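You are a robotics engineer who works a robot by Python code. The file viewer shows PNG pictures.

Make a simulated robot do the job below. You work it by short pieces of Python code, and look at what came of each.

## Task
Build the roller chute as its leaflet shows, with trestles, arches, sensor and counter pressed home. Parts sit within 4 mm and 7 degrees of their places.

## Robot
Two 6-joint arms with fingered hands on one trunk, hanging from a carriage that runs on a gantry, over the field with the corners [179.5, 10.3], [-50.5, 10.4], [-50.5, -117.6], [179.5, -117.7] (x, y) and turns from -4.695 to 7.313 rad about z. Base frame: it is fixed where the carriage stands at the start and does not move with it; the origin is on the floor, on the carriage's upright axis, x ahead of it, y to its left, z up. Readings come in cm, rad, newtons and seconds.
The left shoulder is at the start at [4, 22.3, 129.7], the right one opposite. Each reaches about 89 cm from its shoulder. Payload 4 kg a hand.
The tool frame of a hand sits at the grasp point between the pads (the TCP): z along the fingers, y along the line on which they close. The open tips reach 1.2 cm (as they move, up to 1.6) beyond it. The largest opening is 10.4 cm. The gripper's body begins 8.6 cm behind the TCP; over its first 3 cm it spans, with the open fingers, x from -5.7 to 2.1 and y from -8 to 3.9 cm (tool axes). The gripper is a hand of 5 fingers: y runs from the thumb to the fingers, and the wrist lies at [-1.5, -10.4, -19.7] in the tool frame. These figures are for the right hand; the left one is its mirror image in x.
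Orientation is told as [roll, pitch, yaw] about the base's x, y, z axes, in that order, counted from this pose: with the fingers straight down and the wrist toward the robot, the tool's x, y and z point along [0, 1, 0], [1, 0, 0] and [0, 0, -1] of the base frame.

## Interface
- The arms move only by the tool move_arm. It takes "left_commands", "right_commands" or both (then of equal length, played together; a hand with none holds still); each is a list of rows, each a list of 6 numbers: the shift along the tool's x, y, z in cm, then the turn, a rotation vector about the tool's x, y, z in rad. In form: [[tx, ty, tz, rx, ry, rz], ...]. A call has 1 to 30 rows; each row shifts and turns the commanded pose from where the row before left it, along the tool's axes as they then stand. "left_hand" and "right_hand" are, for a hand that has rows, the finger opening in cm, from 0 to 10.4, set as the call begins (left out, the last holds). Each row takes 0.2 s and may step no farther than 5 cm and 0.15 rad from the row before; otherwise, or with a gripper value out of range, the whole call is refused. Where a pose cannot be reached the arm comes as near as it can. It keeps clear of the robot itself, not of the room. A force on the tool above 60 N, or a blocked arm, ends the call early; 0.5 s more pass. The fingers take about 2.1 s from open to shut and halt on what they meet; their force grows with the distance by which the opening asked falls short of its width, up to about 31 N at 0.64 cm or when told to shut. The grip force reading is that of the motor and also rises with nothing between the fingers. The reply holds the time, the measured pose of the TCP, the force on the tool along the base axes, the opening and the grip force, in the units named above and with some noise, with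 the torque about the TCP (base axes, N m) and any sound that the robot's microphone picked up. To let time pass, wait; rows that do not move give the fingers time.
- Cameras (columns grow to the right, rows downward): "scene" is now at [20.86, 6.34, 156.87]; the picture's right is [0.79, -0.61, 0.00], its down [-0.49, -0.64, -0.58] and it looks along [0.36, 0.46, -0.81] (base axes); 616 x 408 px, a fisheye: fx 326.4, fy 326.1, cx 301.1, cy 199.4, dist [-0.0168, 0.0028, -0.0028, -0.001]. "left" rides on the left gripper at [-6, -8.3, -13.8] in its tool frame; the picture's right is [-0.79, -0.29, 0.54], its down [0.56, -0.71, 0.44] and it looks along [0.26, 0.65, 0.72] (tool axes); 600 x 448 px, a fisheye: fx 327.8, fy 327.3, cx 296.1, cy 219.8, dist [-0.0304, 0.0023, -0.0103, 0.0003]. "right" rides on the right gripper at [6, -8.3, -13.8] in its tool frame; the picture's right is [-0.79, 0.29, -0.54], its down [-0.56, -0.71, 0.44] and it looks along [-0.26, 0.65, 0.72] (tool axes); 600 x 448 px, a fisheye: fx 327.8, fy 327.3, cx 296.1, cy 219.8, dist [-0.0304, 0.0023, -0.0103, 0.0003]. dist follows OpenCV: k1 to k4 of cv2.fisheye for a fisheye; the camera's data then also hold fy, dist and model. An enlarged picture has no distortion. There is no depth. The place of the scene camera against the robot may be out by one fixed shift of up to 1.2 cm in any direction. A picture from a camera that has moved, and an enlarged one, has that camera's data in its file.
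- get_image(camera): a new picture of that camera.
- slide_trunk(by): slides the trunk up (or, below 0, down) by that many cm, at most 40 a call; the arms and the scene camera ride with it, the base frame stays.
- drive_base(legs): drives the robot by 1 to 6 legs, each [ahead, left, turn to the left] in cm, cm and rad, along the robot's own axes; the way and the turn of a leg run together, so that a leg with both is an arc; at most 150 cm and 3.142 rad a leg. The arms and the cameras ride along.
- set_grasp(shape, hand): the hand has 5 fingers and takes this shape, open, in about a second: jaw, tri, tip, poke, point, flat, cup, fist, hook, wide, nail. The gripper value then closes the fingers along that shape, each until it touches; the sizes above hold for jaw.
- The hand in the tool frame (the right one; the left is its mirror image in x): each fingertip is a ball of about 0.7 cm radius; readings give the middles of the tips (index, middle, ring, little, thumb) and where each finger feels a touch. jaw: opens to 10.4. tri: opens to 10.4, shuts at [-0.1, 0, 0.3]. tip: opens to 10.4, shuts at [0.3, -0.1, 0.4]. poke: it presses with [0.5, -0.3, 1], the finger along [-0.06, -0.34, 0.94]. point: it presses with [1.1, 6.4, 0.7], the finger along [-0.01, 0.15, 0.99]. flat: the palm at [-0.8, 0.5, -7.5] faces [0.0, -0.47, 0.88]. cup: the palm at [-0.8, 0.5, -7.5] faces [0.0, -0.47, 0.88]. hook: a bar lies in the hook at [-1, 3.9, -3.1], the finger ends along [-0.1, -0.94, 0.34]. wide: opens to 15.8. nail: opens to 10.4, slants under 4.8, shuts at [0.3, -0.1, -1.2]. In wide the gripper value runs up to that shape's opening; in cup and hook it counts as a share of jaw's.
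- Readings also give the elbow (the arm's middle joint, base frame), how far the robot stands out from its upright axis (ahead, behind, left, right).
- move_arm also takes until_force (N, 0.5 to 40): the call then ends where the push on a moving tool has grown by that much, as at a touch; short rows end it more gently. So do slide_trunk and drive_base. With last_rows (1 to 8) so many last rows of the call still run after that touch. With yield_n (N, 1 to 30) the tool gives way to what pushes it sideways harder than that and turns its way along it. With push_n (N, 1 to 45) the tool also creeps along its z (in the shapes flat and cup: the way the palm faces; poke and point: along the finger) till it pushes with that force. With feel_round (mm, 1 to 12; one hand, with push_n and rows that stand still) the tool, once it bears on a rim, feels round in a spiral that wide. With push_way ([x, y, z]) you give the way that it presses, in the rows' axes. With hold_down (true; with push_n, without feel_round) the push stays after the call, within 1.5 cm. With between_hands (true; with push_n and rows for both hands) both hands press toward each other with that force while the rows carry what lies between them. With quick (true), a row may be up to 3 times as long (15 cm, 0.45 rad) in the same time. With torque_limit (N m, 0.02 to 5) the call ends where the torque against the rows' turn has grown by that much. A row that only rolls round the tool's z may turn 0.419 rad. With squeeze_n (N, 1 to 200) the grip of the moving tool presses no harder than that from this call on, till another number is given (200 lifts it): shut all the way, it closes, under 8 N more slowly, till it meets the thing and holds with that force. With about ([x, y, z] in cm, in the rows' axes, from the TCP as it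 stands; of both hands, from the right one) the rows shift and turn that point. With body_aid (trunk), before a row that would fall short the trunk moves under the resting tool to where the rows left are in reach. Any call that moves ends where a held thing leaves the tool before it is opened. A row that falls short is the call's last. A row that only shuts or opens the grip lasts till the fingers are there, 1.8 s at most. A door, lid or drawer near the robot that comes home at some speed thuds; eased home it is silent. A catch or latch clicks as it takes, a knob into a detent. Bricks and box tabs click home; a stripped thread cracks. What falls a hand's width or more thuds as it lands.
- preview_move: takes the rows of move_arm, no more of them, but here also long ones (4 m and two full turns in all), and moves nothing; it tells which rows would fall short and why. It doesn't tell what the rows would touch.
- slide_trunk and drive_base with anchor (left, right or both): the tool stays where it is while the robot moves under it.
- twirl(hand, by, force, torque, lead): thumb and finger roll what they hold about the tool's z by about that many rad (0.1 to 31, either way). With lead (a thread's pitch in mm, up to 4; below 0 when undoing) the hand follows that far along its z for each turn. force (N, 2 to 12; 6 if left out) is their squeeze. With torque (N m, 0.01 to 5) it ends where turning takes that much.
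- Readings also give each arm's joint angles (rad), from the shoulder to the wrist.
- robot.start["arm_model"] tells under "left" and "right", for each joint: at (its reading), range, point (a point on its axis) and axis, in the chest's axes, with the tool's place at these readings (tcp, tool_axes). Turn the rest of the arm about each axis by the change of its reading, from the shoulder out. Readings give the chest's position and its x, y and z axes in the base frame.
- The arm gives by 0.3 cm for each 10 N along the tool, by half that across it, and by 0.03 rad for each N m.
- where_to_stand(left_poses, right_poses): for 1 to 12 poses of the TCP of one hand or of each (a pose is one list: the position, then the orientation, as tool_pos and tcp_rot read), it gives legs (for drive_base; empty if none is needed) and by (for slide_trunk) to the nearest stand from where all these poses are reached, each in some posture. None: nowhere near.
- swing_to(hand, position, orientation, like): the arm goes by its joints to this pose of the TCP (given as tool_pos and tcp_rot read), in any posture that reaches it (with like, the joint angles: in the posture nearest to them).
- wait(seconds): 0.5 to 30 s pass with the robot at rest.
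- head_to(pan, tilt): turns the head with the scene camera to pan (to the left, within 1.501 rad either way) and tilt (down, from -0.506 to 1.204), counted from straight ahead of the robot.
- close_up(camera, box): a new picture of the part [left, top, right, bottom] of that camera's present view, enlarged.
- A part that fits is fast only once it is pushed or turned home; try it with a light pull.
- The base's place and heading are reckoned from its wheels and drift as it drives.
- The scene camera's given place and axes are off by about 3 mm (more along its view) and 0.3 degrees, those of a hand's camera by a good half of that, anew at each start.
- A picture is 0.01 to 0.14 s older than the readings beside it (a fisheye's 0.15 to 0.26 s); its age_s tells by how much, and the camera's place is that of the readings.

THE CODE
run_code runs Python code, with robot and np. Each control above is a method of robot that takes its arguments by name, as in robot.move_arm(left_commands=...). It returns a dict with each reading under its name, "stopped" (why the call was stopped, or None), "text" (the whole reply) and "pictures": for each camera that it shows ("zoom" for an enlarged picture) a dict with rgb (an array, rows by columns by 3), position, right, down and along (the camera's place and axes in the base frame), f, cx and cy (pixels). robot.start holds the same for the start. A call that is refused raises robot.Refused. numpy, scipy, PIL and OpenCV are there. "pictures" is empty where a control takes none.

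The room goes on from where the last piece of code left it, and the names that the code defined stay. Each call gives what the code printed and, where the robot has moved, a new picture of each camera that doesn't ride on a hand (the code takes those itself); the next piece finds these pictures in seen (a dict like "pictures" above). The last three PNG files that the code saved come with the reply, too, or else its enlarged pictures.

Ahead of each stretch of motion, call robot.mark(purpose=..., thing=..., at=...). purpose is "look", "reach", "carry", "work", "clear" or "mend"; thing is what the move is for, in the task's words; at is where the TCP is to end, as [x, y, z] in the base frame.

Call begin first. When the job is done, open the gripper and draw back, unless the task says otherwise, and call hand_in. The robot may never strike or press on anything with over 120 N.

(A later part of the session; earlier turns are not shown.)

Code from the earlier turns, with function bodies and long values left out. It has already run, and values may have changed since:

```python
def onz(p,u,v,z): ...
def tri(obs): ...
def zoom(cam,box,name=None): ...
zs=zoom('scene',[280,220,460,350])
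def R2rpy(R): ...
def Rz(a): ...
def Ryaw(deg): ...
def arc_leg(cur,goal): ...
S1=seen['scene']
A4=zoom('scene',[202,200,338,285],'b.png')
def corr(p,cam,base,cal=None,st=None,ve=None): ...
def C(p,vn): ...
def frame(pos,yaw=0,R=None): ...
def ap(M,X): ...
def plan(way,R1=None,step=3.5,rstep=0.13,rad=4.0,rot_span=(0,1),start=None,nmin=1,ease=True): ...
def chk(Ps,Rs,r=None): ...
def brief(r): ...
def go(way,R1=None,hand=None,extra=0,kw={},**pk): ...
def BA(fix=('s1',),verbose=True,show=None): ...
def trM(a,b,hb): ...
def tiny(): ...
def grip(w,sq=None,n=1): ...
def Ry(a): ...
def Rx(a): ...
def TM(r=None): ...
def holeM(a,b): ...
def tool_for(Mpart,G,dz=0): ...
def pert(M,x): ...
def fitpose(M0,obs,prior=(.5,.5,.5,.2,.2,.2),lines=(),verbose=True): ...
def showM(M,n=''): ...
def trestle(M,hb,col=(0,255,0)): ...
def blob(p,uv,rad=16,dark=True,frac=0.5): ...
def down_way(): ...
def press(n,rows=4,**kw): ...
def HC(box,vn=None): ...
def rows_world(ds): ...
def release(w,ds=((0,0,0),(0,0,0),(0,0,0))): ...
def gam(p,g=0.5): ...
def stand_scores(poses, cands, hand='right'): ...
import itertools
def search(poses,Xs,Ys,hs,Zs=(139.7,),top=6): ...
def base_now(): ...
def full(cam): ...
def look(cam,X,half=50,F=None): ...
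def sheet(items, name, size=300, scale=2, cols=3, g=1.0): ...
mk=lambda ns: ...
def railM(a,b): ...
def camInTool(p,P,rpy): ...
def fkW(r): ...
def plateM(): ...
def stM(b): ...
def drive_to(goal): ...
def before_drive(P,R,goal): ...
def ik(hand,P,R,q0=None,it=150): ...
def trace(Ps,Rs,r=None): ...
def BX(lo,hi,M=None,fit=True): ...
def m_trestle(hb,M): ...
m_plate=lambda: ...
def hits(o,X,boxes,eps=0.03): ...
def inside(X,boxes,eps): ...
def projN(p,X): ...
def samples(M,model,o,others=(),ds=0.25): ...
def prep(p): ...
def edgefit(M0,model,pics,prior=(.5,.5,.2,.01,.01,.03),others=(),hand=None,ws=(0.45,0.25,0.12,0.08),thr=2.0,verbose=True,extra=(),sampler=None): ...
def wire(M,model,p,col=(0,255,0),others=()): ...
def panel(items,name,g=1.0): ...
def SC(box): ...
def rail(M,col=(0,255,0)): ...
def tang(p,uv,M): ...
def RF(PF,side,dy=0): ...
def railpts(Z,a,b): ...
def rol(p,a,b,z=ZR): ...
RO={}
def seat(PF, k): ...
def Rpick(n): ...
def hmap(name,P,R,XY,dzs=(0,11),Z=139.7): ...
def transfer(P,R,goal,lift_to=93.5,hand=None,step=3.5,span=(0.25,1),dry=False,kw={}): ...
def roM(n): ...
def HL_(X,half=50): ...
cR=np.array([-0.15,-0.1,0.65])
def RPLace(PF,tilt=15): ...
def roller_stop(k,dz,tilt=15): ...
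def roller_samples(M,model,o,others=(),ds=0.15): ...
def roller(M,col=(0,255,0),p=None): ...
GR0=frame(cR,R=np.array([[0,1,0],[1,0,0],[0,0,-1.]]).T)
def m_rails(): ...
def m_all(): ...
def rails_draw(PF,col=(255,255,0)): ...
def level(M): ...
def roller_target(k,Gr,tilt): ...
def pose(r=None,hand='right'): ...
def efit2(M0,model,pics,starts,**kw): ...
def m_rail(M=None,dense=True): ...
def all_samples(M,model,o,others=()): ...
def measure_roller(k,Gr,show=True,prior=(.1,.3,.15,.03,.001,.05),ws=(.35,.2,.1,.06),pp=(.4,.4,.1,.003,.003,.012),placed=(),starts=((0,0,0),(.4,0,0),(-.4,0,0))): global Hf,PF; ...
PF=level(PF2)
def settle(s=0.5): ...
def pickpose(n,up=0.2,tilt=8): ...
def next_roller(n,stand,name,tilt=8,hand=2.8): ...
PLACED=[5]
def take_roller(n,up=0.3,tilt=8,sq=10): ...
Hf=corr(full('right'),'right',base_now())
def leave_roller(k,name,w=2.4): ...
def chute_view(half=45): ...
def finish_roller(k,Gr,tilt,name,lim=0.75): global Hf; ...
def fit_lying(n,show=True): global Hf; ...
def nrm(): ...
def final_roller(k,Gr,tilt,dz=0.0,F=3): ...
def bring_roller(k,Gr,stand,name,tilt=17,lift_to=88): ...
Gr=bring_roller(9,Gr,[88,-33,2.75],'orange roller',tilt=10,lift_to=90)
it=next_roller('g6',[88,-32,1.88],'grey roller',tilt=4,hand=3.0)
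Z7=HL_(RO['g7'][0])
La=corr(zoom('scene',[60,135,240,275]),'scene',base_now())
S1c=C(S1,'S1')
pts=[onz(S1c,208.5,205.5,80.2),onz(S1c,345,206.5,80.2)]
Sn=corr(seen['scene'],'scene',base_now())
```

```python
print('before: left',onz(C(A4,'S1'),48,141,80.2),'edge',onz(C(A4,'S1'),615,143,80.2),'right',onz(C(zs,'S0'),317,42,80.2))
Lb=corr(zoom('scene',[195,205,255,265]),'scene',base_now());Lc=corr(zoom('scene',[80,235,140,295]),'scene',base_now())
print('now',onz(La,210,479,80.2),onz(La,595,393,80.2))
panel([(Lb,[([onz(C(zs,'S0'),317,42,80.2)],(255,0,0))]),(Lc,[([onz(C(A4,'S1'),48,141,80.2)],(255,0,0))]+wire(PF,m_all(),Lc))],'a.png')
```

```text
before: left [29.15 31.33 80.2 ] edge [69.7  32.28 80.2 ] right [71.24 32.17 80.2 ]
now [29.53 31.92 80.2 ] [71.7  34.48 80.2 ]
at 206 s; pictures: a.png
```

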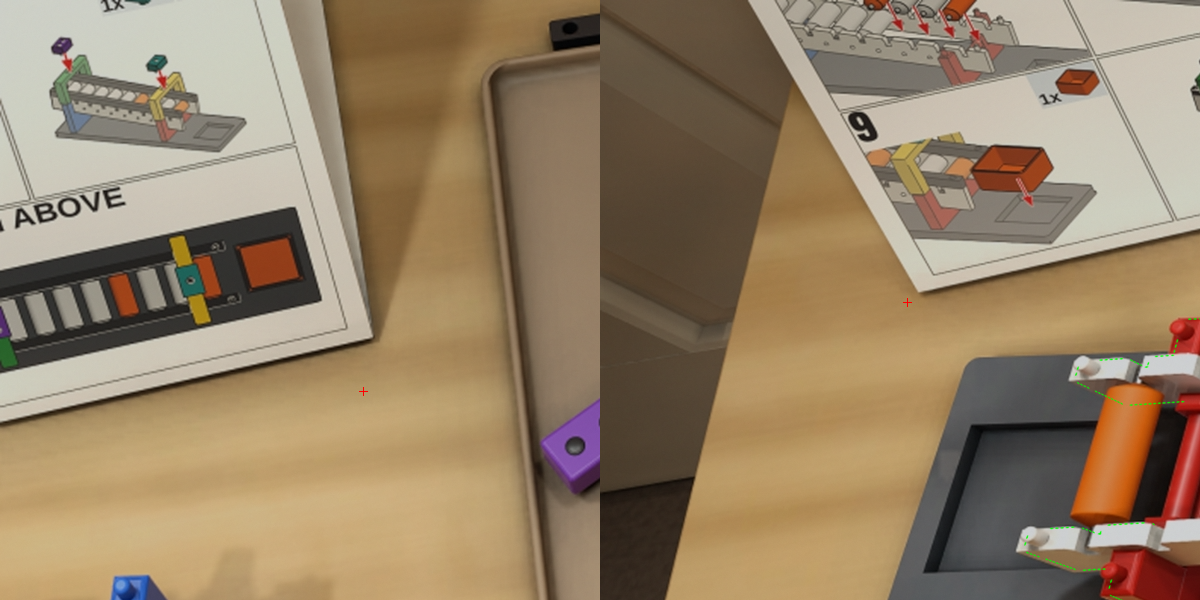

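```python
HULL=np.array([(x,y,z) for x in(-6.2,2.6) for y,z in[(3,1),(4.8,-.8),(6.8,-3),(7.4,-6),(5.5,-10),(2,-14),(-3,1),(-6.8,-4)]])
def leaf_clear(M,extra=None):
    X=ap(M,HULL if extra is None else np.vstack([HULL,extra]))
    yl=31.9+(X[:,0]-29.5)*0.061+0.56*(np.clip(X[:,2],80,107)-80);d=(yl-X[:,1])*0.87
    dx=np.maximum(np.maximum(X[:,0]-72,28-X[:,0]),0)
    return np.where(dx>0,np.hypot(dx,np.maximum(d,0)),d).min()
def arc_poses(cur,goal,n=25):
    leg=arc_leg(cur,goal);out=[]
    for t in np.linspace(0,1,n):
        dh=leg[2]*t;d=np.array(leg[:2])*t
        if abs(dh)>1e-6:d=d*np.sin(dh/2)/(dh/2)
        d=Rz(cur[2]+dh/2)[:2,:2]@d;out.append(stM([cur[0]+d[0],cur[1]+d[1],cur[2]+dh]))
    return out
def sweep_clear(P,R,goal,extra=None,cur=None):
    cur=cur or base_now();Mc=np.linalg.inv(stM(goal))@frame(P,R=R)
    return min(leaf_clear(B_@Mc,extra) for B_ in arc_poses(cur,goal))
def transfer(P,R,goal,lift_to=93.5,hand=None,step=3.5,span=(0.25,1),dry=False,kw={},extra=None,need=6.0):
    P=np.array(P,float);u=P[:2]-np.array(goal[:2]);u/=np.linalg.norm(u);back=0
    while sweep_clear(P-np.r_[u,0]*back,R,goal,extra)<need:back+=0.5;assert back<30
    P=P-np.r_[u,0]*back
    P1,R1=before_drive(P,R,goal);P0,_=pose();way=[[P0[0],P0[1],max(lift_to,P0[2]+1)],P1]
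    rows,Ps,Rs=plan(way,R1,step=step,rot_span=span,rad=3);c=chk(Ps,Rs);cl=min(leaf_clear(frame(p_,R=R_),extra) for p_,R_ in zip(Ps,Rs))
    pv=robot.preview_move(right_commands=rows)['text'].split('\n')[0];print(len(rows),c,pv,'to',P1,np.degrees(R2rpy(R1)),'held back',back,'clear',round(cl,1))
    if dry:return
    assert 'every row' in pv and cl>3
    r=go(way,R1,hand=hand,step=step,rot_span=span,rad=3,kw=kw)
    assert not r['stopped']
    return drive_to(goal)
print('last sweep',sweep_clear([118.2,33.8,93.6],Ryaw(81),[88,-32,1.88],cur=[87.7,-33.3,2.745]),'seat 9 sweep',sweep_clear([42.5,20.3,94],RPLace(PF,10),[88,-33,2.75],cur=[88,-33,1.75]))
for k in(8,7,6):
    P,R=roller_target(k,GR0,15);P[2]=94
    for goal in([88,-33,2.7],[80,-34,2.6],[74,-35,2.5],[68,-35,2.4]):
        s,_=stand_scores([(P,R),(P-[0,0,7],R)],np.array([goal+[139.7]]));print(k,goal,s.round(2),round(sweep_clear(P,R,goal),1))
tiny()
```

```text
last sweep -1.9998195183500596 seat 9 sweep 0.22338486891354534
8 [88, -33, 2.7] [[0.59 0.5 ]] 1.9
8 [80, -34, 2.6] [[0.62 0.57]] 4.2
8 [74, -35, 2.5] [[0.63 0.6 ]] 5.6
8 [68, -35, 2.4] [[0.63 0.6 ]] 7.4
7 [88, -33, 2.7] [[0.62 0.52]] 3.6
7 [80, -34, 2.6] [[0.67 0.57]] 5.7
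7 [74, -35, 2.5] [[0.69 0.62]] 7.1
7 [68, -35, 2.4] [[0.67 0.65]] 8.6
6 [88, -33, 2.7] [[0.67 0.52]] 5.3
6 [80, -34, 2.6] [[0.68 0.56]] 7.2
6 [74, -35, 2.5] [[0.65 0.61]] 8.4
6 [68, -35, 2.4] [[0.61 0.65]] 9.8
at 206 s; pictures: t.png
```

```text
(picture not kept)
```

```python
SB=[70,-35,2.45]
def rails_draw(PF,col=(255,255,0)):
    d=[]
    for s in(1,-1):
        M=RF(PF,s)
        for k in range(-4,5):
            if s<0 or k==0:d.append((ap(M,[(k*2.8+a,-.39,b) for a,b in[(-1.4,3.35),(-.47,3.35),(-.23,3.05),(-.23,2.2),(.23,2.2),(.23,3.05),(.47,3.35),(1.4,3.35)]]),col))
    return d
Gr=take_roller('g6',up=0.22,tilt=4)
Gr=bring_roller(8,Gr,SB,'grey roller',tilt=16,lift_to=89)
```

```text
t 208.0 pos [118.39  34.07  81.95] rpy [ 0.29 -4.3  79.35] F [0.6, 1.0, 0.3] T [0.0, 0.02, 0.0] w 2.86 grip 0.2 stop None
   | right joints allow a turn about the tool's z of: [1.396, -1.222]
t 210.2 pos [118.35  34.04  81.95] rpy [ 0.17 -4.24 79.35] F [1.4, -0.9, -1.1] T [-0.01, -0.04, 0.02] w 1.48 grip 10.1 stop None
   | right_mean force: [0.0, -0.6, 0.16]
   | right_touch: [[0.64, 0.85, 0.45], [-0.99, 0.84, 0.56], -, -, [-0.01, -1.27, 0.47]]
   | right joints allow a turn about the tool's z of: [1.396, -1.222]
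tips [[0.71, 1.3, 0.4], [-1.0, 1.36, 0.36], [-2.73, -0.54, -6.48], [-4.31, -0.66, -7.0], [-0.05, -1.75, 0.22]]
expected in tool [-0.33 -0.26  0.55] rpy [180.   0.  90.]
13 {'margin': np.float64(0.65), 'err': np.float64(0.01), 'dq': np.float64(0.14), 'q': array([ 0.08,  0.25,  0.  ,  1.78,  0.71, -1.04, -0.55])} every row is in reach to [96.49 27.38 94.  ] [  0.   -16.   138.94] held back 0 clear 23.6
t 213.7 pos [96.69 27.67 94.01] rpy [  0.   -15.93 138.83] F [0.3, -0.5, -1.1] T [0.03, 0.0, 0.01] w 1.49 grip 9.7 stop None
   | right_touch: [[0.71, 0.77, 0.54], [-0.93, 0.91, 0.5], -, -, [0.0, -1.07, 0.3]]
   | right joints allow a turn about the tool's z of: [1.571, -1.745]
t 215.9 pos [45.81 20.1  93.94] rpy [ -0.06 -15.81 170.91] F [0.1, 0.1, 0.2] T [0.0, -0.02, 0.02] w 1.49 grip 10.0 stop None
   | right_touch: [[0.71, 0.86, 0.48], [-0.97, 0.89, 0.5], -, -, [0.01, -1.14, 0.26]]
base [70.48, -34.67, 2.447] [69.95, -34.6, 139.73]
edgefit n 47 med 0.016 inl 0.98 shift [0.04 0.14 0.06] deg [-0.49 -0.    1.85]
in tool [-0.19 -0.22  0.49] rpy [179.51  -0.01  88.15]
efit2 inliers 222 shift [-0.11 -0.26 -0.06]
plate [53.76 18.52 81.54] rpy [ 0.   0.  -8.8]
ends vs seat [ 0.42 -2.76  6.95  0.26  3.63  7.06]
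t 218.3 pos [45.23 19.78 88.65] rpy [  0.52 -16.04 169.6 ] F [1.3, 0.0, -0.3] T [0.02, 0.02, 0.0] w 1.49 grip 10.4 stop None
   | right_touch: [[0.72, 0.72, 0.53], [-0.95, 0.99, 0.5], -, -, [0.02, -1.03, 0.27]]
   | right joints allow a turn about the tool's z of: [1.745, -2.443]
edgefit n 48 med 0.015 inl 0.96 shift [0.02 0.02 0.01] deg [-0.11 -0.    0.17]
in tool [-0.17 -0.19  0.48] rpy [179.4   -0.01  87.98]
efit2 inliers 140 shift [ 0.04  0.24 -0.03]
plate [53.83 18.74 81.51] rpy [ 0.   0.  -8.7]
ends vs seat [-0.09 -3.23  1.7  -0.11  3.17  1.71]
at 219 s; pictures: scene, a.png
```

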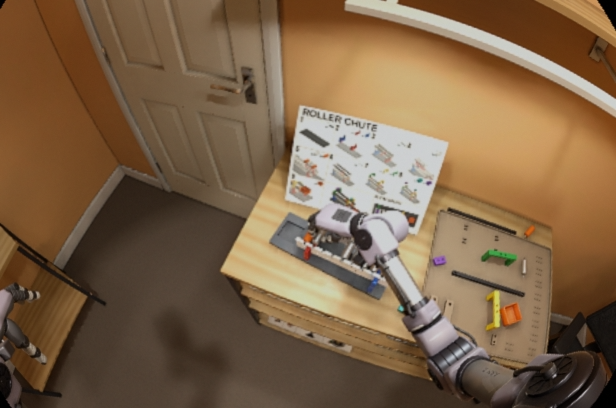

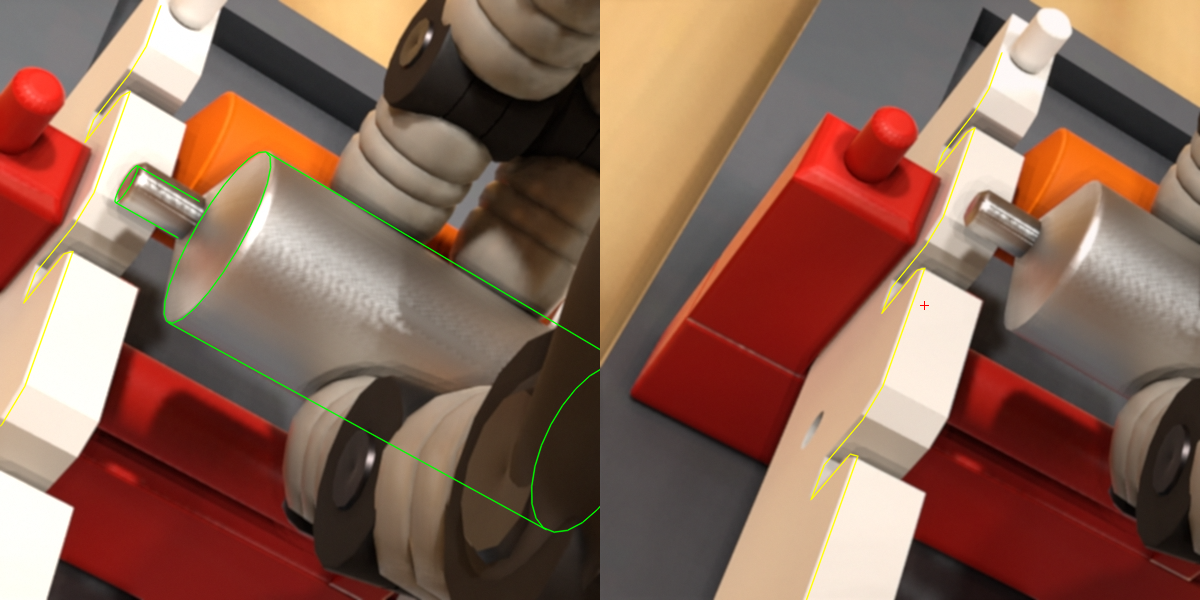

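```python
Mg=edgefit(roM('g7'),None,[Z7],prior=(.3,.3,.02,.002,.001,.03),ws=(.15,.1,.06),sampler=roller_samples,thr=1.0)
RO['g7']=(Mg[:3,3].copy(),np.degrees(np.arctan2(Mg[1,0],Mg[0,0]))+90,7);print(RO['g7'])
r=final_roller(8,Gr,16)
hgt=(np.linalg.inv(seat(PF,8))@TM()@Gr)[2,3];assert hgt<0.75
leave_roller(8,'grey roller')
def near_search(poses,ref,Xs,Ys,hs,need=0.33,top=5):
    c=np.array(list(itertools.product(Xs,Ys,hs,[139.7])));sc,Q=stand_scores(poses,c);m=sc.min(1)
    d=np.hypot(c[:,0]-ref[0],c[:,1]-ref[1])+35*np.abs(c[:,2]-ref[2])
    print('best margin',m.max().round(2))
    for i in np.argsort(np.where(m>need,d,1e3-m))[:top]:print(c[i],sc[i],round(d[i]))
for n,t in(('g7',10),('o2',4)):
    P,R=pickpose(n,0.3,t);near_search([(P,R),([P[0],P[1],93.6],R)],SB,range(70,121,5),range(-36,-1,4),np.arange(1.6,2.7,0.1))
```

```text
edgefit n 95 med 0.019 inl 0.85 shift [ 0.06  0.01 -0.  ] deg [-0.01 -0.    1.2 ]
(array([111.57,  35.11,  81.35]), np.float64(93.76465954033753), 7)
t 220.6 pos [45.33 19.8  87.29] rpy [  1.03 -15.76 169.42] F [0.9, -0.6, 0.9] T [0.02, -0.01, 0.05] w 1.49 grip 10.0 stop stopped in row 6 (right hand): the force on the tool changed by as much as was asked; the commanded pose now lies on the row's line, as far along as the tool got
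   | right_touch: [[0.61, 0.78, 0.49], [-0.98, 0.98, 0.56], -, -, [0.0, -1.1, 0.32]]
   | right joints allow a turn about the tool's z of: [3.491, -2.443]
   | stopped in row 6 (right hand): the force on the tool changed by as much as was asked; the commanded pose now lies on the row's line, as far along as the tool got
ends vs seat [-0.06 -3.17  0.14 -0.07  3.23  0.14]
t 222.7 pos [45.39 19.96 87.66] rpy [  1.03 -15.76 169.31] F [0.4, 0.2, 0.8] T [0.05, 0.05, -0.03] w 2.59 grip 0.1 stop None
   | right_touch: [[0.73, 2.05, 1.13], -, -, -, -]
   | right joints allow a turn about the tool's z of: [3.491, -2.443]
best margin 0.73
[ 90.  -24.    2.1 139.7] [0.41 0.35] 35
[ 85.  -20.    2.  139.7] [0.45 0.36] 37
[100.  -28.    2.2 139.7] [0.41 0.46] 40
[ 95.  -24.    2.1 139.7] [0.52 0.46] 40
[ 85.  -20.    1.9 139.7] [0.34 0.51] 40
best margin 0.74
[100.  -24.    2.3 139.7] [0.38 0.37] 37
[ 95.  -20.    2.2 139.7] [0.51 0.37] 38
[ 90.  -16.    2.1 139.7] [0.57 0.36] 40
[ 85.  -16.    2.  139.7] [0.37 0.47] 40
[ 95.  -20.    2.1 139.7] [0.41 0.58] 41
at 223 s; pictures: scene
```

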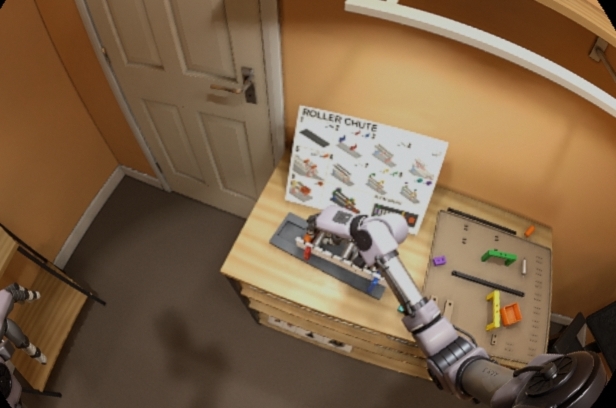

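```python
it=next_roller('g7',[93,-24,2.1],'grey roller',tilt=10,hand=2.8)
A=corr(look('scene',RO['o2'][0],35),'scene',base_now())
panel([it,(A,roller(roM('o2'),p=A))],'a.png');panel([(Hf,[]),chute_view(45)],'b.png')
```

```text
10 {'margin': np.float64(0.61), 'err': np.float64(0.0), 'dq': np.float64(0.18), 'q': array([-0.09,  0.97,  0.  ,  1.57,  1.77, -1.18, -1.32])} every row is in reach to [67.82 25.59 93.6 ] [   0.    -10.   -156.24] held back 1.5 clear 7.5
t 225.8 pos [67.85 25.59 93.32] rpy [   0.06  -10.14 -156.19] F [-0.4, 0.1, -0.1] T [-0.03, 0.0, -0.02] w 2.75 grip 0.0 stop None
   | right joints allow a turn about the tool's z of: [3.142, -0.873]
t 227.9 pos [111.21  33.35  93.31] rpy [   0.    -10.08 -176.18] F [0.0, -0.8, -0.7] T [-0.02, -0.01, -0.02] w 2.75 grip 0.1 stop None
base [92.71, -24.17, 2.099] [92.6, -23.98, 139.73]
edgefit n 115 med 0.006 inl 0.97 shift [0.06 0.23 0.  ] deg [-0.01  0.   -2.06]
g7 (array([111.61,  35.34,  81.35]), np.float64(91.70569873662664), 7)
at 228 s; pictures: scene, a.png, b.png
```

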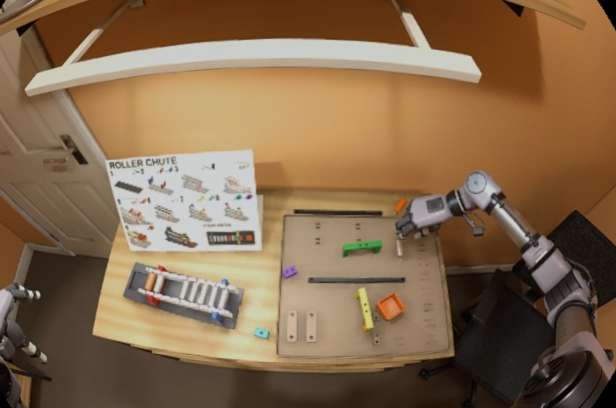

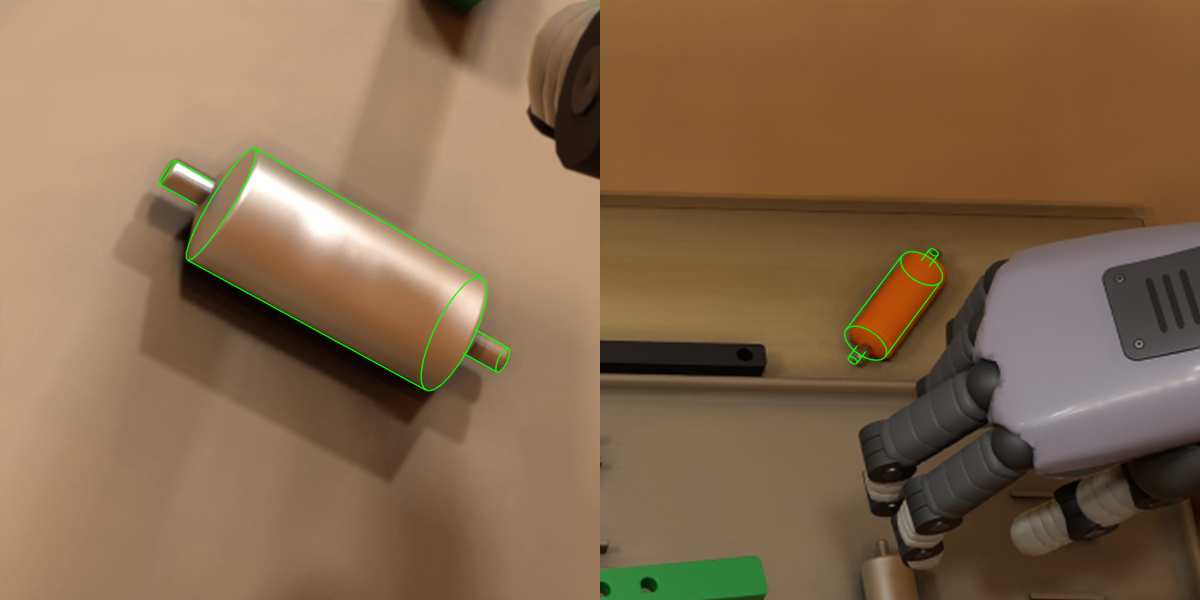

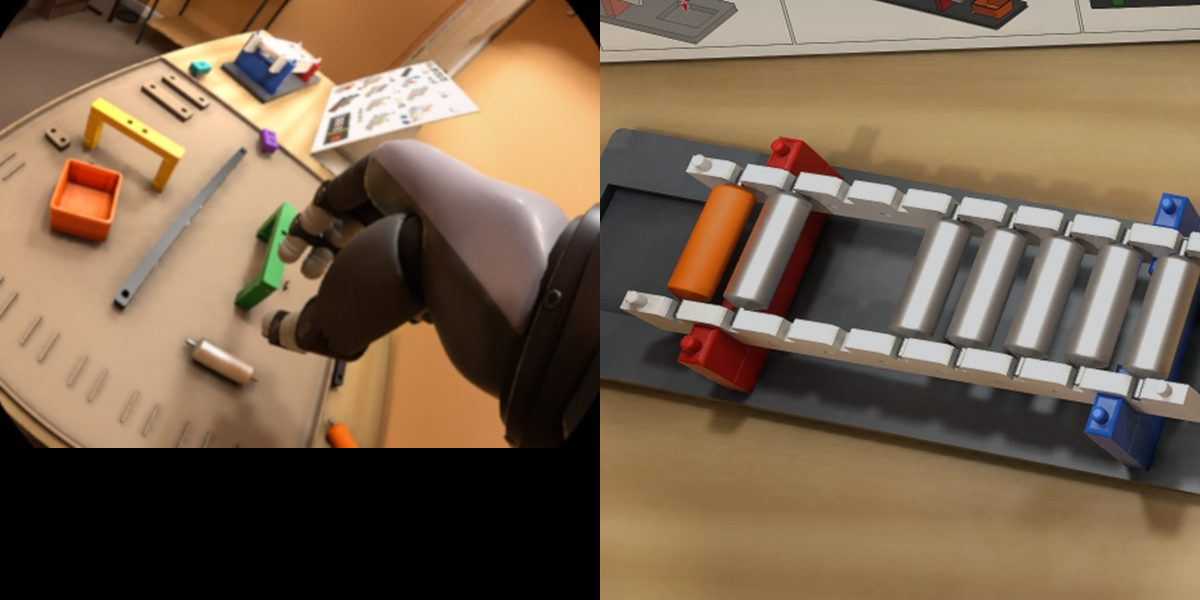

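```python
print('table edge',onz(A,100,207,80.1),onz(A,500,216,80.1))
Mo2=edgefit(roM('o2'),None,[A],prior=(.4,.4,.02,.002,.001,.05),ws=(.3,.15,.1),sampler=roller_samples,thr=1.0);showM(Mo2)
def take_roller(n,up=0.3,tilt=8,sq=10,guard=None,PR_=None):
    P,R=PR_ or pickpose(n,up,tilt)
    r=go([P+[0,0,6],P],R,step=2.5,rot_span=(0,0.45),rad=3,kw={} if guard is None else dict(until_force=guard))
    assert not r['stopped']
    r=grip(0,sq=sq,n=3)
    if r['right_finger_force']<0.8*sq:r=settle();brief(r)
    assert 1.2<r['right_width']<2.1 and r['right_finger_force']>0.7*sq
    Gr=np.linalg.inv(TM())@roM(n)
    if Gr[0,1]<0:Gr=Gr@frame([0,0,0],np.pi)
    tp=np.array(r['right_fingertips']);Gr=frame([Gr[0,3],((tp[0,1]+tp[1,1])/2+tp[4,1])/2-0.05,Gr[2,3]],R=GR0[:3,:3] if PR_ is None else Gr[:3,:3]);showM(Gr,'expected in tool');return Gr
Gr=take_roller('g7',up=0.3,tilt=9,guard=3)
Gr=bring_roller(7,Gr,SB,'grey roller',tilt=15,lift_to=92)
```

```text
table edge [106.09  55.44  80.1 ] [123.92  55.38  80.1 ]
edgefit n 115 med 0.008 inl 0.88 shift [ 0.16  0.12 -0.  ] deg [-0.02 -0.    0.17]
 [113.9   49.9   81.05] rpy [ -0.02   0.   -37.25]
t 233.5 pos [111.83  35.13  82.06] rpy [  -0.06   -8.88 -178.25] F [0.1, 0.4, 2.2] T [-0.01, -0.03, -0.02] w 2.76 grip 0.0 stop None
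   | right_touch: [-, -, -, -, [0.3, -2.54, 1.22]]
   | right joints allow a turn about the tool's z of: [4.538, -0.698]
t 235.0 pos [111.72  35.03  82.  ] rpy [  -0.06   -9.   -178.3 ] F [0.0, -0.3, 1.2] T [-0.02, -0.01, -0.02] w 1.45 grip 10.7 stop None
   | right_mean force: [0.22, 0.02, 0.82]
   | right_touch: [[0.72, 0.94, 0.48], [-0.93, 0.99, 0.53], -, -, [-0.06, -0.88, 0.39]]
   | right joints allow a turn about the tool's z of: [4.538, -0.698]
tips [[0.69, 1.55, 0.38], [-1.01, 1.5, 0.43], [-2.55, -0.78, -6.13], [-4.24, -0.94, -6.59], [-0.01, -1.4, 0.35]]
expected in tool [-0.23  0.01  0.53] rpy [180.   0.  90.]
12 {'margin': np.float64(0.6), 'err': np.float64(0.01), 'dq': np.float64(0.16), 'q': array([-0.04,  0.3 ,  0.  ,  1.91,  0.71, -1.03, -0.49])} every row is in reach to [90.95 32.54 94.  ] [  0.   -15.   151.19] held back 2.0 clear 16.8
t 237.9 pos [91.11 32.45 94.13] rpy [ -0.11 -14.78 150.97] F [-0.7, -0.2, 0.2] T [0.04, -0.01, 0.04] w 1.43 grip 10.3 stop None
   | right_touch: [[0.73, 0.9, 0.5], [-1.07, 0.96, 0.41], -, -, [-0.03, -0.85, 0.36]]
   | right joints allow a turn about the tool's z of: [1.396, -1.571]
t 239.9 pos [48.97 17.33 94.06] rpy [ -0.06 -14.78 171.37] F [0.2, -0.1, 1.1] T [0.0, -0.02, -0.02] w 1.43 grip 10.0 stop None
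   | right_touch: [[0.64, 0.92, 0.46], [-1.01, 0.99, 0.45], -, -, [-0.08, -0.89, 0.42]]
base [69.55, -34.91, 2.451] [69.91, -35.13, 139.8]
edgefit n 48 med 0.013 inl 0.77 shift [-0.06  0.06 -0.  ] deg [ 0.39 -0.    0.72]
in tool [-0.17 -0.04  0.54] rpy [-179.61    0.     89.28]
efit2 inliers 257 shift [-0.02 -0.13 -0.12]
plate [53.78 18.7  81.41] rpy [ 0.    0.   -8.76]
ends vs seat [ 0.85 -5.03  6.64  0.74  1.37  6.62]
t 242.7 pos [48.14 19.32 89.07] rpy [ -0.29 -14.95 170.57] F [0.3, -0.8, 0.0] T [-0.01, 0.02, -0.01] w 1.35 grip 9.5 stop None
   | right_touch: [[0.68, 1.1, 0.51], [-1.03, 0.93, 0.35], -, -, [-0.01, -0.91, 0.48]]
   | right joints allow a turn about the tool's z of: [3.491, -2.094]
edgefit n 48 med 0.019 inl 1.0 shift [-0.02  0.03 -0.  ] deg [-0.11 -0.    0.17]
in tool [-0.14 -0.06  0.54] rpy [-179.72    0.     89.12]
efit2 inliers 157 shift [ 0.09 -0.17  0.09]
plate [53.86 18.53 81.52] rpy [ 0.    0.   -9.09]
ends vs seat [-0.1  -3.22  1.71 -0.15  3.18  1.74]
at 243 s; pictures: scene, a.png
```

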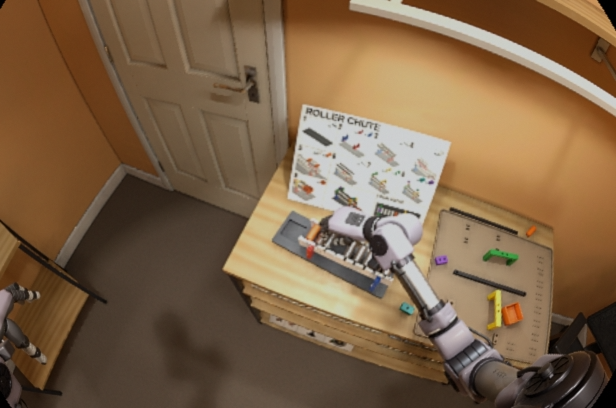

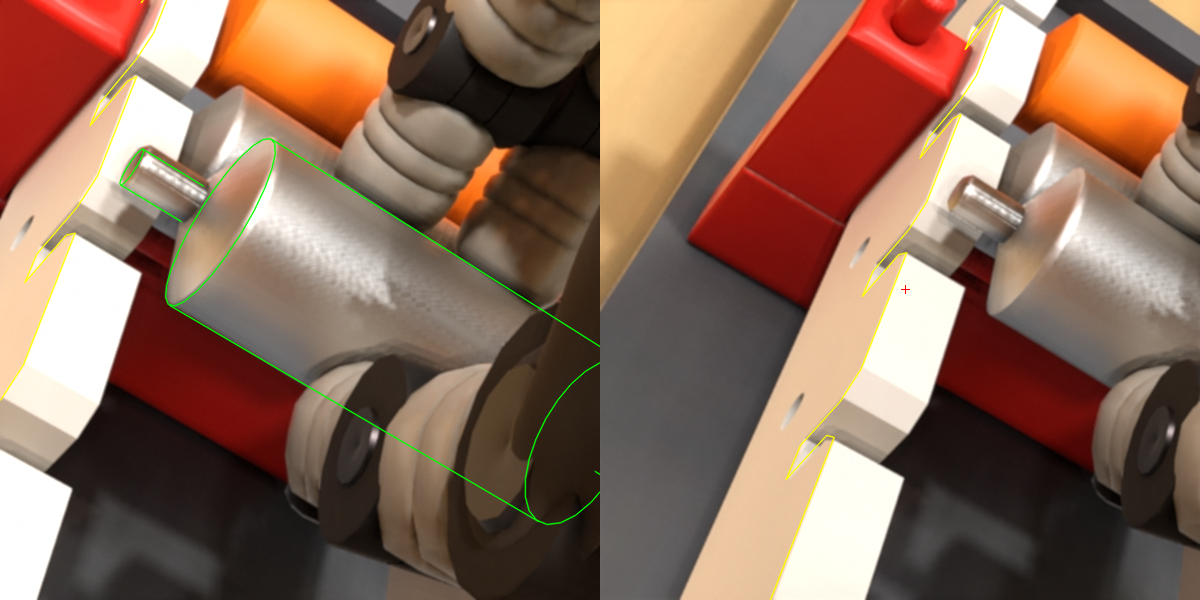

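```python
r=final_roller(7,Gr,15)
hgt=(np.linalg.inv(seat(PF,7))@TM()@Gr)[2,3];assert hgt<0.75
leave_roller(7,'grey roller')
RO['o2']=(np.array([113.9,49.9,81.05]),52.75,7)
def o2pose():
    R=Rpick('o2')@Ry(-13)@Rx(-4);return RO['o2'][0]-R@np.array([-0.6,-0.05,0.8]),R
P,R=o2pose();print(P,ap(frame(P,R=R),[(-5.8,4.1,-3.5),(-5.8,4.1,-11),(-1.9,5.9,-3),(-5.6,2.6,-8),(-5.5,1.8,-4.9)]))
print('roller under the pinch',ap(np.linalg.inv(frame(P,R=R)),ap(roM('o2'),[(0,-.5,0),(0,0,0)])))
near_search([(P,R),([P[0],P[1]-3,93.6],R)],SB,range(80,121,5),range(-28,-1,4),np.arange(1.7,2.6,0.1),need=0.42)
```

```text
t 245.1 pos [48.2  19.37 87.66] rpy [ -0.34 -14.95 170.05] F [1.2, -0.8, 0.2] T [0.0, 0.03, 0.05] w 1.35 grip 10.4 stop stopped in row 6 (right hand): the force on the tool changed by as much as was asked; the commanded pose now lies on the row's line, as far along as the tool got
   | right_touch: [[0.72, 0.97, 0.53], [-0.97, 0.96, 0.37], -, -, [-0.06, -0.89, 0.36]]
   | right joints allow a turn about the tool's z of: [3.491, -2.443]
   | stopped in row 6 (right hand): the force on the tool changed by as much as was asked; the commanded pose now lies on the row's line, as far along as the tool got
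ends vs seat [-0.08 -3.08  0.05 -0.07  3.32  0.07]
t 247.2 pos [48.22 19.44 87.87] rpy [ -0.34 -15.07 170.05] F [1.0, 0.7, 2.2] T [-0.02, 0.04, 0.02] w 2.57 grip 0.0 stop None
   | right_touch: [[0.98, 2.2, 1.23], -, -, -, -]
   | right joints allow a turn about the tool's z of: [3.491, -2.443]
[113.44  49.29  81.7 ] [[113.29  55.44  86.68]
 [112.68  53.78  93.97]
 [109.58  53.59  85.44]
 [114.01  53.4   90.91]
 [114.85  53.54  87.82]]
roller under the pinch [[-0.11 -0.04  0.69]
 [-0.6  -0.05  0.8 ]]
best margin 0.69
[ 80.  -16.    1.9 139.7] [0.46 0.49] 41
[ 90.  -20.    2.  139.7] [0.51 0.63] 41
[ 95.  -20.    2.1 139.7] [0.45 0.58] 41
[ 90.  -16.    2.  139.7] [0.49 0.57] 43
[ 85.  -16.    1.9 139.7] [0.56 0.62] 43
at 247 s; pictures: scene
```

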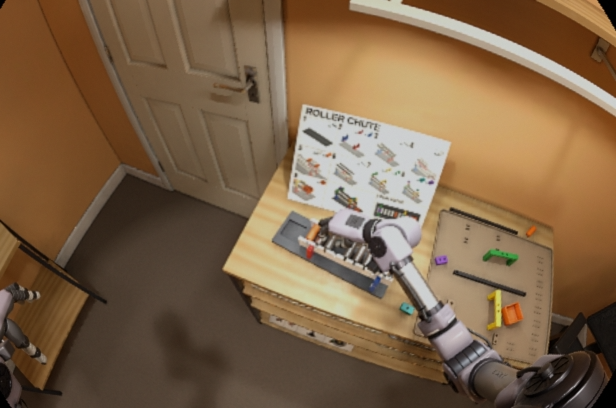

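```python
robot.mark(purpose='reach',thing='orange roller',at=[float(x) for x in P])
transfer([P[0]-1,P[1]-6,93.6],R,[92,-18,2.02],lift_to=93.3,hand=3.0);settle()
it=fit_lying('o2')
panel([it,chute_view(45)],'a.png')
```

```text
8 {'margin': np.float64(0.5), 'err': np.float64(0.0), 'dq': np.float64(0.09), 'q': array([-0.33,  0.7 ,  0.  ,  2.01,  0.6 , -0.84, -0.26])} every row is in reach to [63.46 23.33 93.6 ] [-13.03  -3.9  168.35] held back 6.0 clear 10.2
t 249.2 pos [63.4  23.14 93.59] rpy [-13.01  -3.95 168.39] F [-0.9, 0.2, -0.5] T [0.03, 0.01, -0.02] w 2.89 grip 0.2 stop None
   | right joints allow a turn about the tool's z of: [2.793, -1.571]
t 251.4 pos [110.15  37.28  93.61] rpy [-13.06  -4.18 143.76] F [0.2, 0.9, 0.5] T [0.0, -0.01, -0.01] w 2.89 grip 0.0 stop None
base [91.91, -18.47, 2.021] [91.64, -18.54, 139.69]
edgefit n 40 med 0.019 inl 0.9 shift [-0.16  0.01  0.  ] deg [-0.01  0.   -1.2 ]
o2 (array([113.78,  50.01,  81.05]), np.float64(51.55363531936813), 7)
at 252 s; pictures: scene, a.png
```

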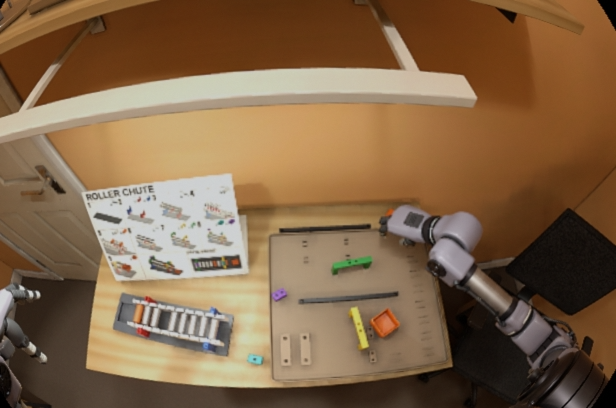

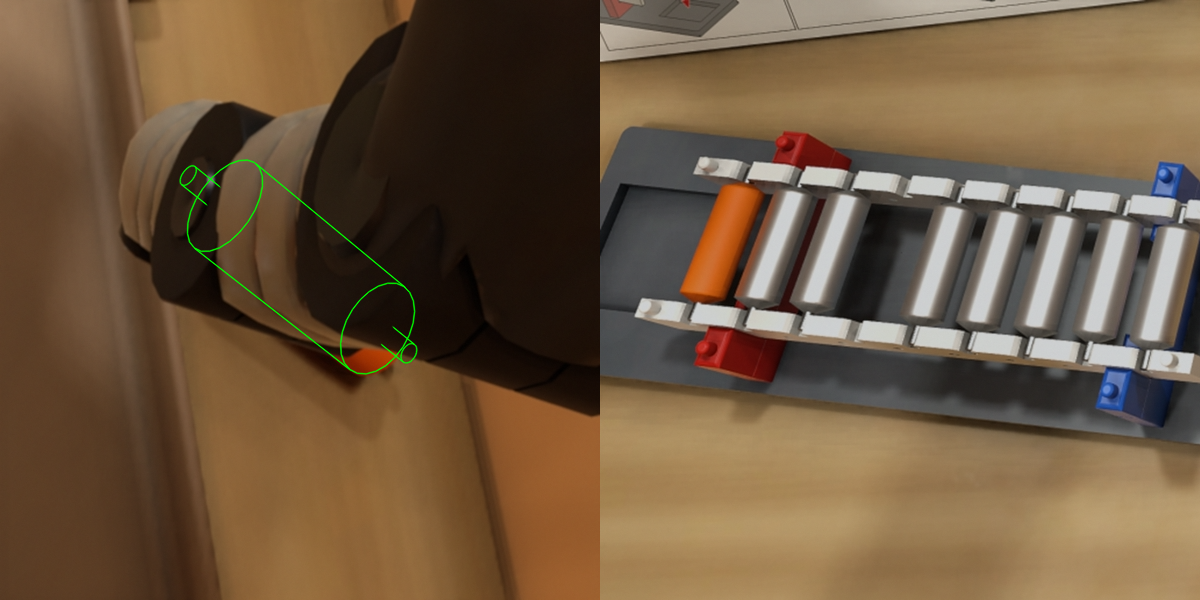

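```python
RO['o2']=(np.array([113.9,49.9,81.05]),52.75,7)
P,R=o2pose()
r=go([P+[-1.2,-3.5,8.5],P+[-0.4,-0.9,4.5]],R,step=2.5,rad=3,extra=1);settle()
it=fit_lying('o2');A=corr(look('scene',RO['o2'][0]+[0,0,6],35),'scene',base_now())
panel([it,(A,[])],'a.png')
```

```text
t 254.5 pos [112.93  48.43  86.23] rpy [-13.06  -4.18 143.76] F [0.8, 0.3, 1.3] T [-0.01, -0.01, 0.02] w 2.89 grip 0.1 stop None
   | right joints allow a turn about the tool's z of: [3.316, -1.396]
edgefit n 81 med 0.013 inl 0.98 shift [-0.18  0.17  0.01] deg [-0.01  0.   -0.51]
o2 (array([113.86,  50.15,  81.06]), np.float64(52.24292295020871), 7)
at 255 s; pictures: scene, a.png
```

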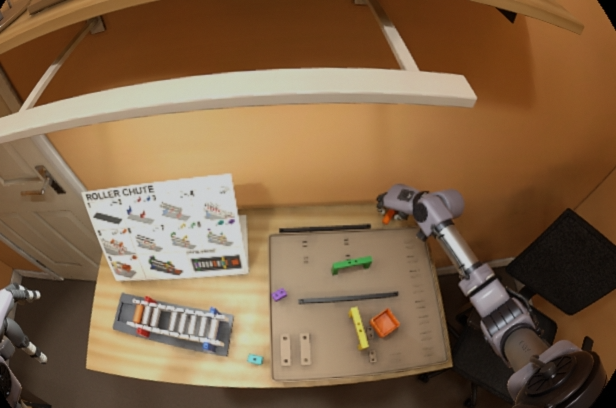

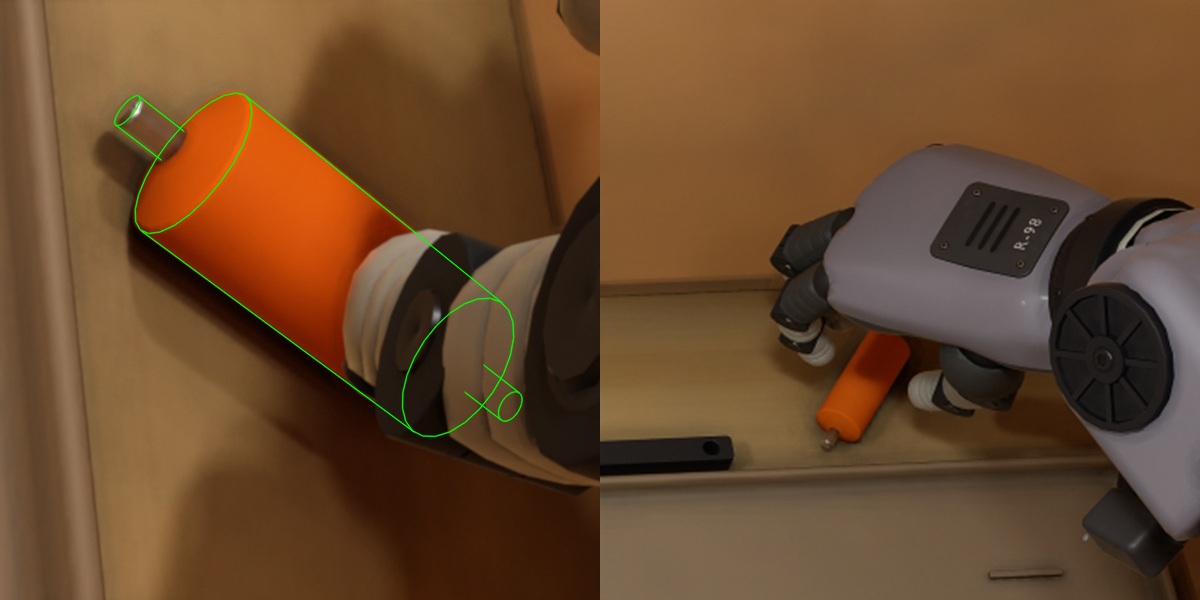

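```python
P,R=o2pose()
r=go([P+[0,0,2.3],P],R,step=1.2,rad=1.0,kw=dict(until_force=2.5))
assert not r['stopped']
r=grip(0,sq=9,n=3)
if r['right_finger_force']<7:r=settle();brief(r)
Gr=np.linalg.inv(TM())@roM('o2')
if Gr[0,1]<0:Gr=Gr@frame([0,0,0],np.pi)
showM(Gr)
Hf=corr(full('right'),'right',base_now());Zr=HL_(ap(TM(),cR+[1.2,0,0]),55)
Mo=edgefit(TM()@Gr,None,[Zr],hand=Hf,prior=(.2,.2,.05,.02,.001,.05),ws=(.3,.2,.1,.06),sampler=roller_samples);Gr=np.linalg.inv(TM())@Mo;showM(Gr,'in tool');print(Gr[:3,1])
panel([(Zr,roller(Mo,p=Zr))],'a.png')
```

```text
t 257.5 pos [113.7   49.34  81.8 ] rpy [-13.24  -3.61 143.18] F [0.3, -0.4, -1.3] T [0.0, 0.02, 0.0] w 2.89 grip 0.0 stop None
   | right joints allow a turn about the tool's z of: [2.793, -0.873]
t 259.4 pos [113.71  49.35  81.83] rpy [-13.29  -3.67 143.3 ] F [-0.3, 0.7, 0.2] T [0.01, -0.05, 0.03] w 1.42 grip 8.7 stop None
   | right_mean force: [-0.66, 0.37, 0.85]
   | right_touch: [[0.67, 1.01, 0.36], [-0.89, 0.93, 0.61], -, -, [0.06, -0.87, 0.4]]
   | right joints allow a turn about the tool's z of: [2.793, -0.873]
tips [[0.74, 1.52, 0.41], [-1.0, 1.25, 0.43], [-2.76, -0.58, -6.34], [-4.19, -0.99, -6.85], [0.0, -1.44, 0.34]]
 [-0.54  0.15  0.96] rpy [-166.91   -3.79   90.14]
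edgefit n 38 med 0.012 inl 0.89 shift [-0.24 -0.18  0.  ] deg [ 0.28 -0.   -0.44]
in tool [-0.71 -0.09  0.98] rpy [-166.66   -3.89   90.56]
[ 0.97  0.03 -0.23]
at 259 s; pictures: scene, a.png
```

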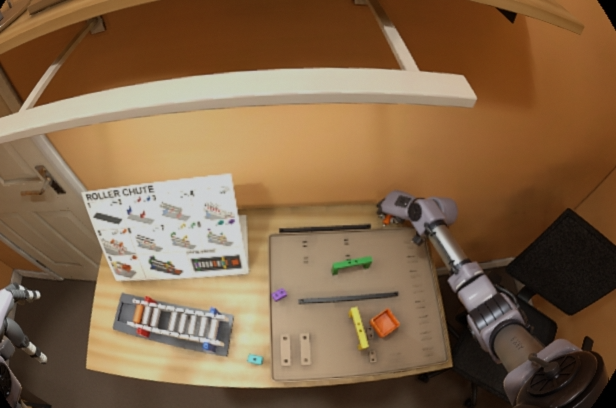

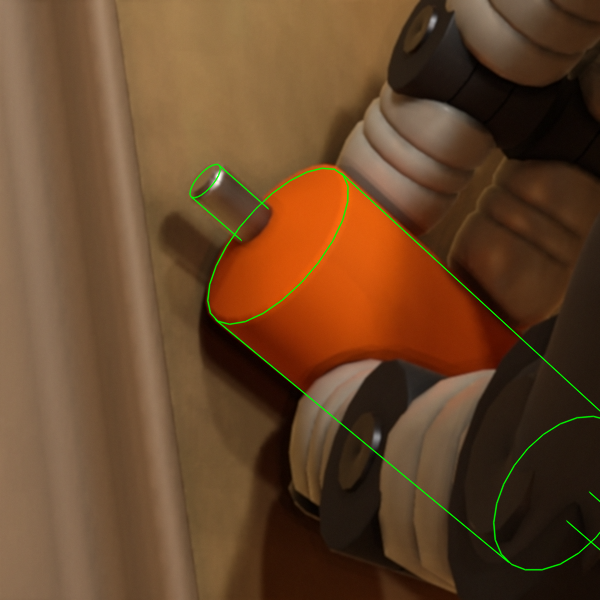

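```python
def RPLace(PF,tilt=15): return PF[:3,:3]@Ryaw(180)@Rx(-tilt)
P,R=roller_target(6,Gr,-7);print(P,np.degrees(R2rpy(R)),R[:,1])
robot.mark(purpose='carry',thing='orange roller',at=[float(x) for x in P])
Pq=np.array([P[0],P[1],94.]);u=Pq[:2]-np.array(SB[:2]);u/=np.linalg.norm(u);back=0
while sweep_clear(Pq-np.r_[u,0]*back,R,SB)<6:back+=0.5
P1,R1=before_drive(Pq-np.r_[u,0]*back,R,SB);print(back,P1,np.degrees(R2rpy(R1)))
P0,_=pose();way=[P0+[0,-0.5,3],P0+[-4,-8,9],P1]
rows,Ps,Rs=plan(way,R1,step=2.5,rot_span=(0.3,1),rad=3);print(len(rows),chk(Ps,Rs),min(leaf_clear(frame(a,R=b)) for a,b in zip(Ps,Rs)))
pv=robot.preview_move(right_commands=rows)['text'].split('\n')[0];assert 'every' in pv
r=go(way,R1,step=2.5,rot_span=(0.3,1),rad=3)
Hf=corr(full('right'),'right',base_now());Zr=HL_(ap(TM(),cR+[1.2,0,0]),55)
Mo=edgefit(TM()@Gr,None,[Zr],hand=Hf,prior=(.1,.1,.1,.04,.001,.05),ws=(.3,.2,.1,.06),sampler=roller_samples);Gr=np.linalg.inv(TM())@Mo;showM(Gr,'in tool');print(Gr[:3,1])
panel([(Zr,roller(Mo,p=Zr))],'a.png')
```

```text
[50.55 18.13 87.96] [-13.01   7.16 172.36] [-0.98  0.13 -0.12]
3.0 [95.87 35.07 94.  ] [-13.01   7.16 147.83]
13 {'margin': np.float64(0.41), 'err': np.float64(0.01), 'dq': np.float64(0.13), 'q': array([ 0.04,  0.01,  0.  ,  1.95,  0.12, -1.44, -0.63])} 17.20329400851693
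t 262.4 pos [95.95 35.13 93.81] rpy [-12.78   6.93 147.99] F [0.1, 0.9, -0.3] T [-0.03, -0.03, -0.03] w 1.46 grip 9.0 stop None
   | right_touch: [[0.71, 0.98, 0.41], [-0.91, 0.84, 0.53], -, -, [0.1, -0.88, 0.39]]
   | right joints allow a turn about the tool's z of: [0.524, -1.047]
edgefit n 37 med 0.008 inl 0.95 shift [-0.02  0.04 -0.02] deg [ 0.95 -0.   -0.78]
in tool [-0.68 -0.12  0.99] rpy [-165.77   -4.07   91.32]
[ 0.97  0.04 -0.25]
at 262 s; pictures: scene, a.png
```

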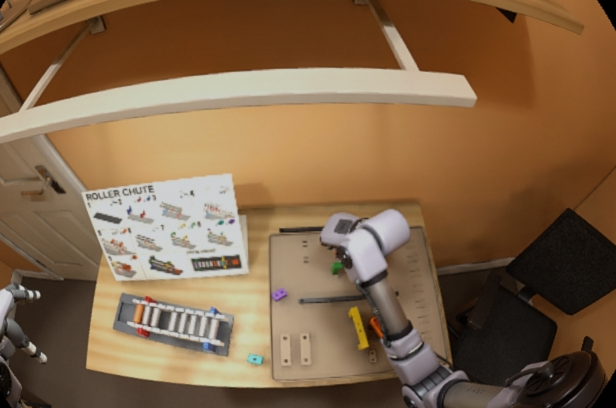

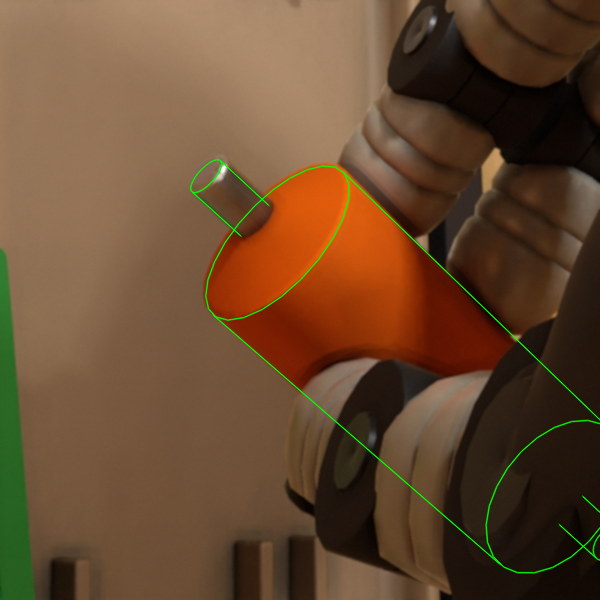

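```python
r=drive_to(SB);settle()
Gr=measure_roller(6,Gr,show=False,placed=PLACED,starts=((0,0,0),(.4,0,0),(-.4,0,0),(0,.35,0),(0,-.35,0)),prior=(.06,.1,.06,.02,.001,.02),ws=(.2,.1,.06))
P,R=roller_target(6,Gr,-2)
r=go([P+nrm()*3.8,P+nrm()*1.8],R,step=1.8,rot_span=(0,0.6),rad=1.5,extra=1);settle()
Gr=measure_roller(6,Gr,prior=(.06,.1,.06,.01,.001,.015),ws=(.2,.1,.06),placed=PLACED,pp=(.25,.25,.08,.003,.003,.008),starts=((0,0,0),(.25,0,0),(-.25,0,0)))
A=corr(look('scene',seat(PF,6)[:3,3],27),'scene',base_now());panel([(A,[])],'b.png')
```

```text
t 264.5 pos [51.92 15.65 93.85] rpy [-12.83   6.99 172.4 ] F [-0.1, 0.8, -0.2] T [-0.03, 0.02, 0.01] w 1.3 grip 8.7 stop None
   | right_touch: [[0.72, 0.94, 0.43], [-0.87, 0.84, 0.6], -, -, [-0.02, -0.81, 0.54]]
base [70.33, -34.7, 2.45] [70.12, -34.84, 139.8]
edgefit n 42 med 0.007 inl 0.93 shift [-0.04 -0.01 -0.02] deg [ 0.15 -0.   -0.31]
in tool [-0.68 -0.15  1.01] rpy [-165.63   -4.15   91.62]
efit2 inliers 183 shift [-0.14 -0.15 -0.06]
plate [53.67 18.44 81.47] rpy [ 0.    0.   -9.02]
ends vs seat [ 1.66 -5.5   5.91  1.84  0.89  5.76]
t 267.1 pos [50.48 18.32 89.8 ] rpy [-14.15   2.41 173.66] F [-0.3, 0.0, -0.6] T [-0.02, 0.01, 0.03] w 1.3 grip 8.9 stop None
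   | right_touch: [[0.64, 0.9, 0.4], [-0.9, 0.78, 0.64], -, -, [-0.01, -0.92, 0.49]]
   | right joints allow a turn about the tool's z of: [1.047, -1.571]
edgefit n 42 med 0.007 inl 1.0 shift [0.   0.01 0.  ] deg [-0.13 -0.    0.26]
in tool [-0.68 -0.15  1.01] rpy [-165.75   -4.09   91.37]
efit2 inliers 155 shift [0.05 0.26 0.06]
plate [53.77 18.71 81.54] rpy [ 0.    0.   -8.93]
ends vs seat [-0.15 -3.11  1.86 -0.17  3.29  1.86]
at 268 s; pictures: scene, a.png, b.png
```

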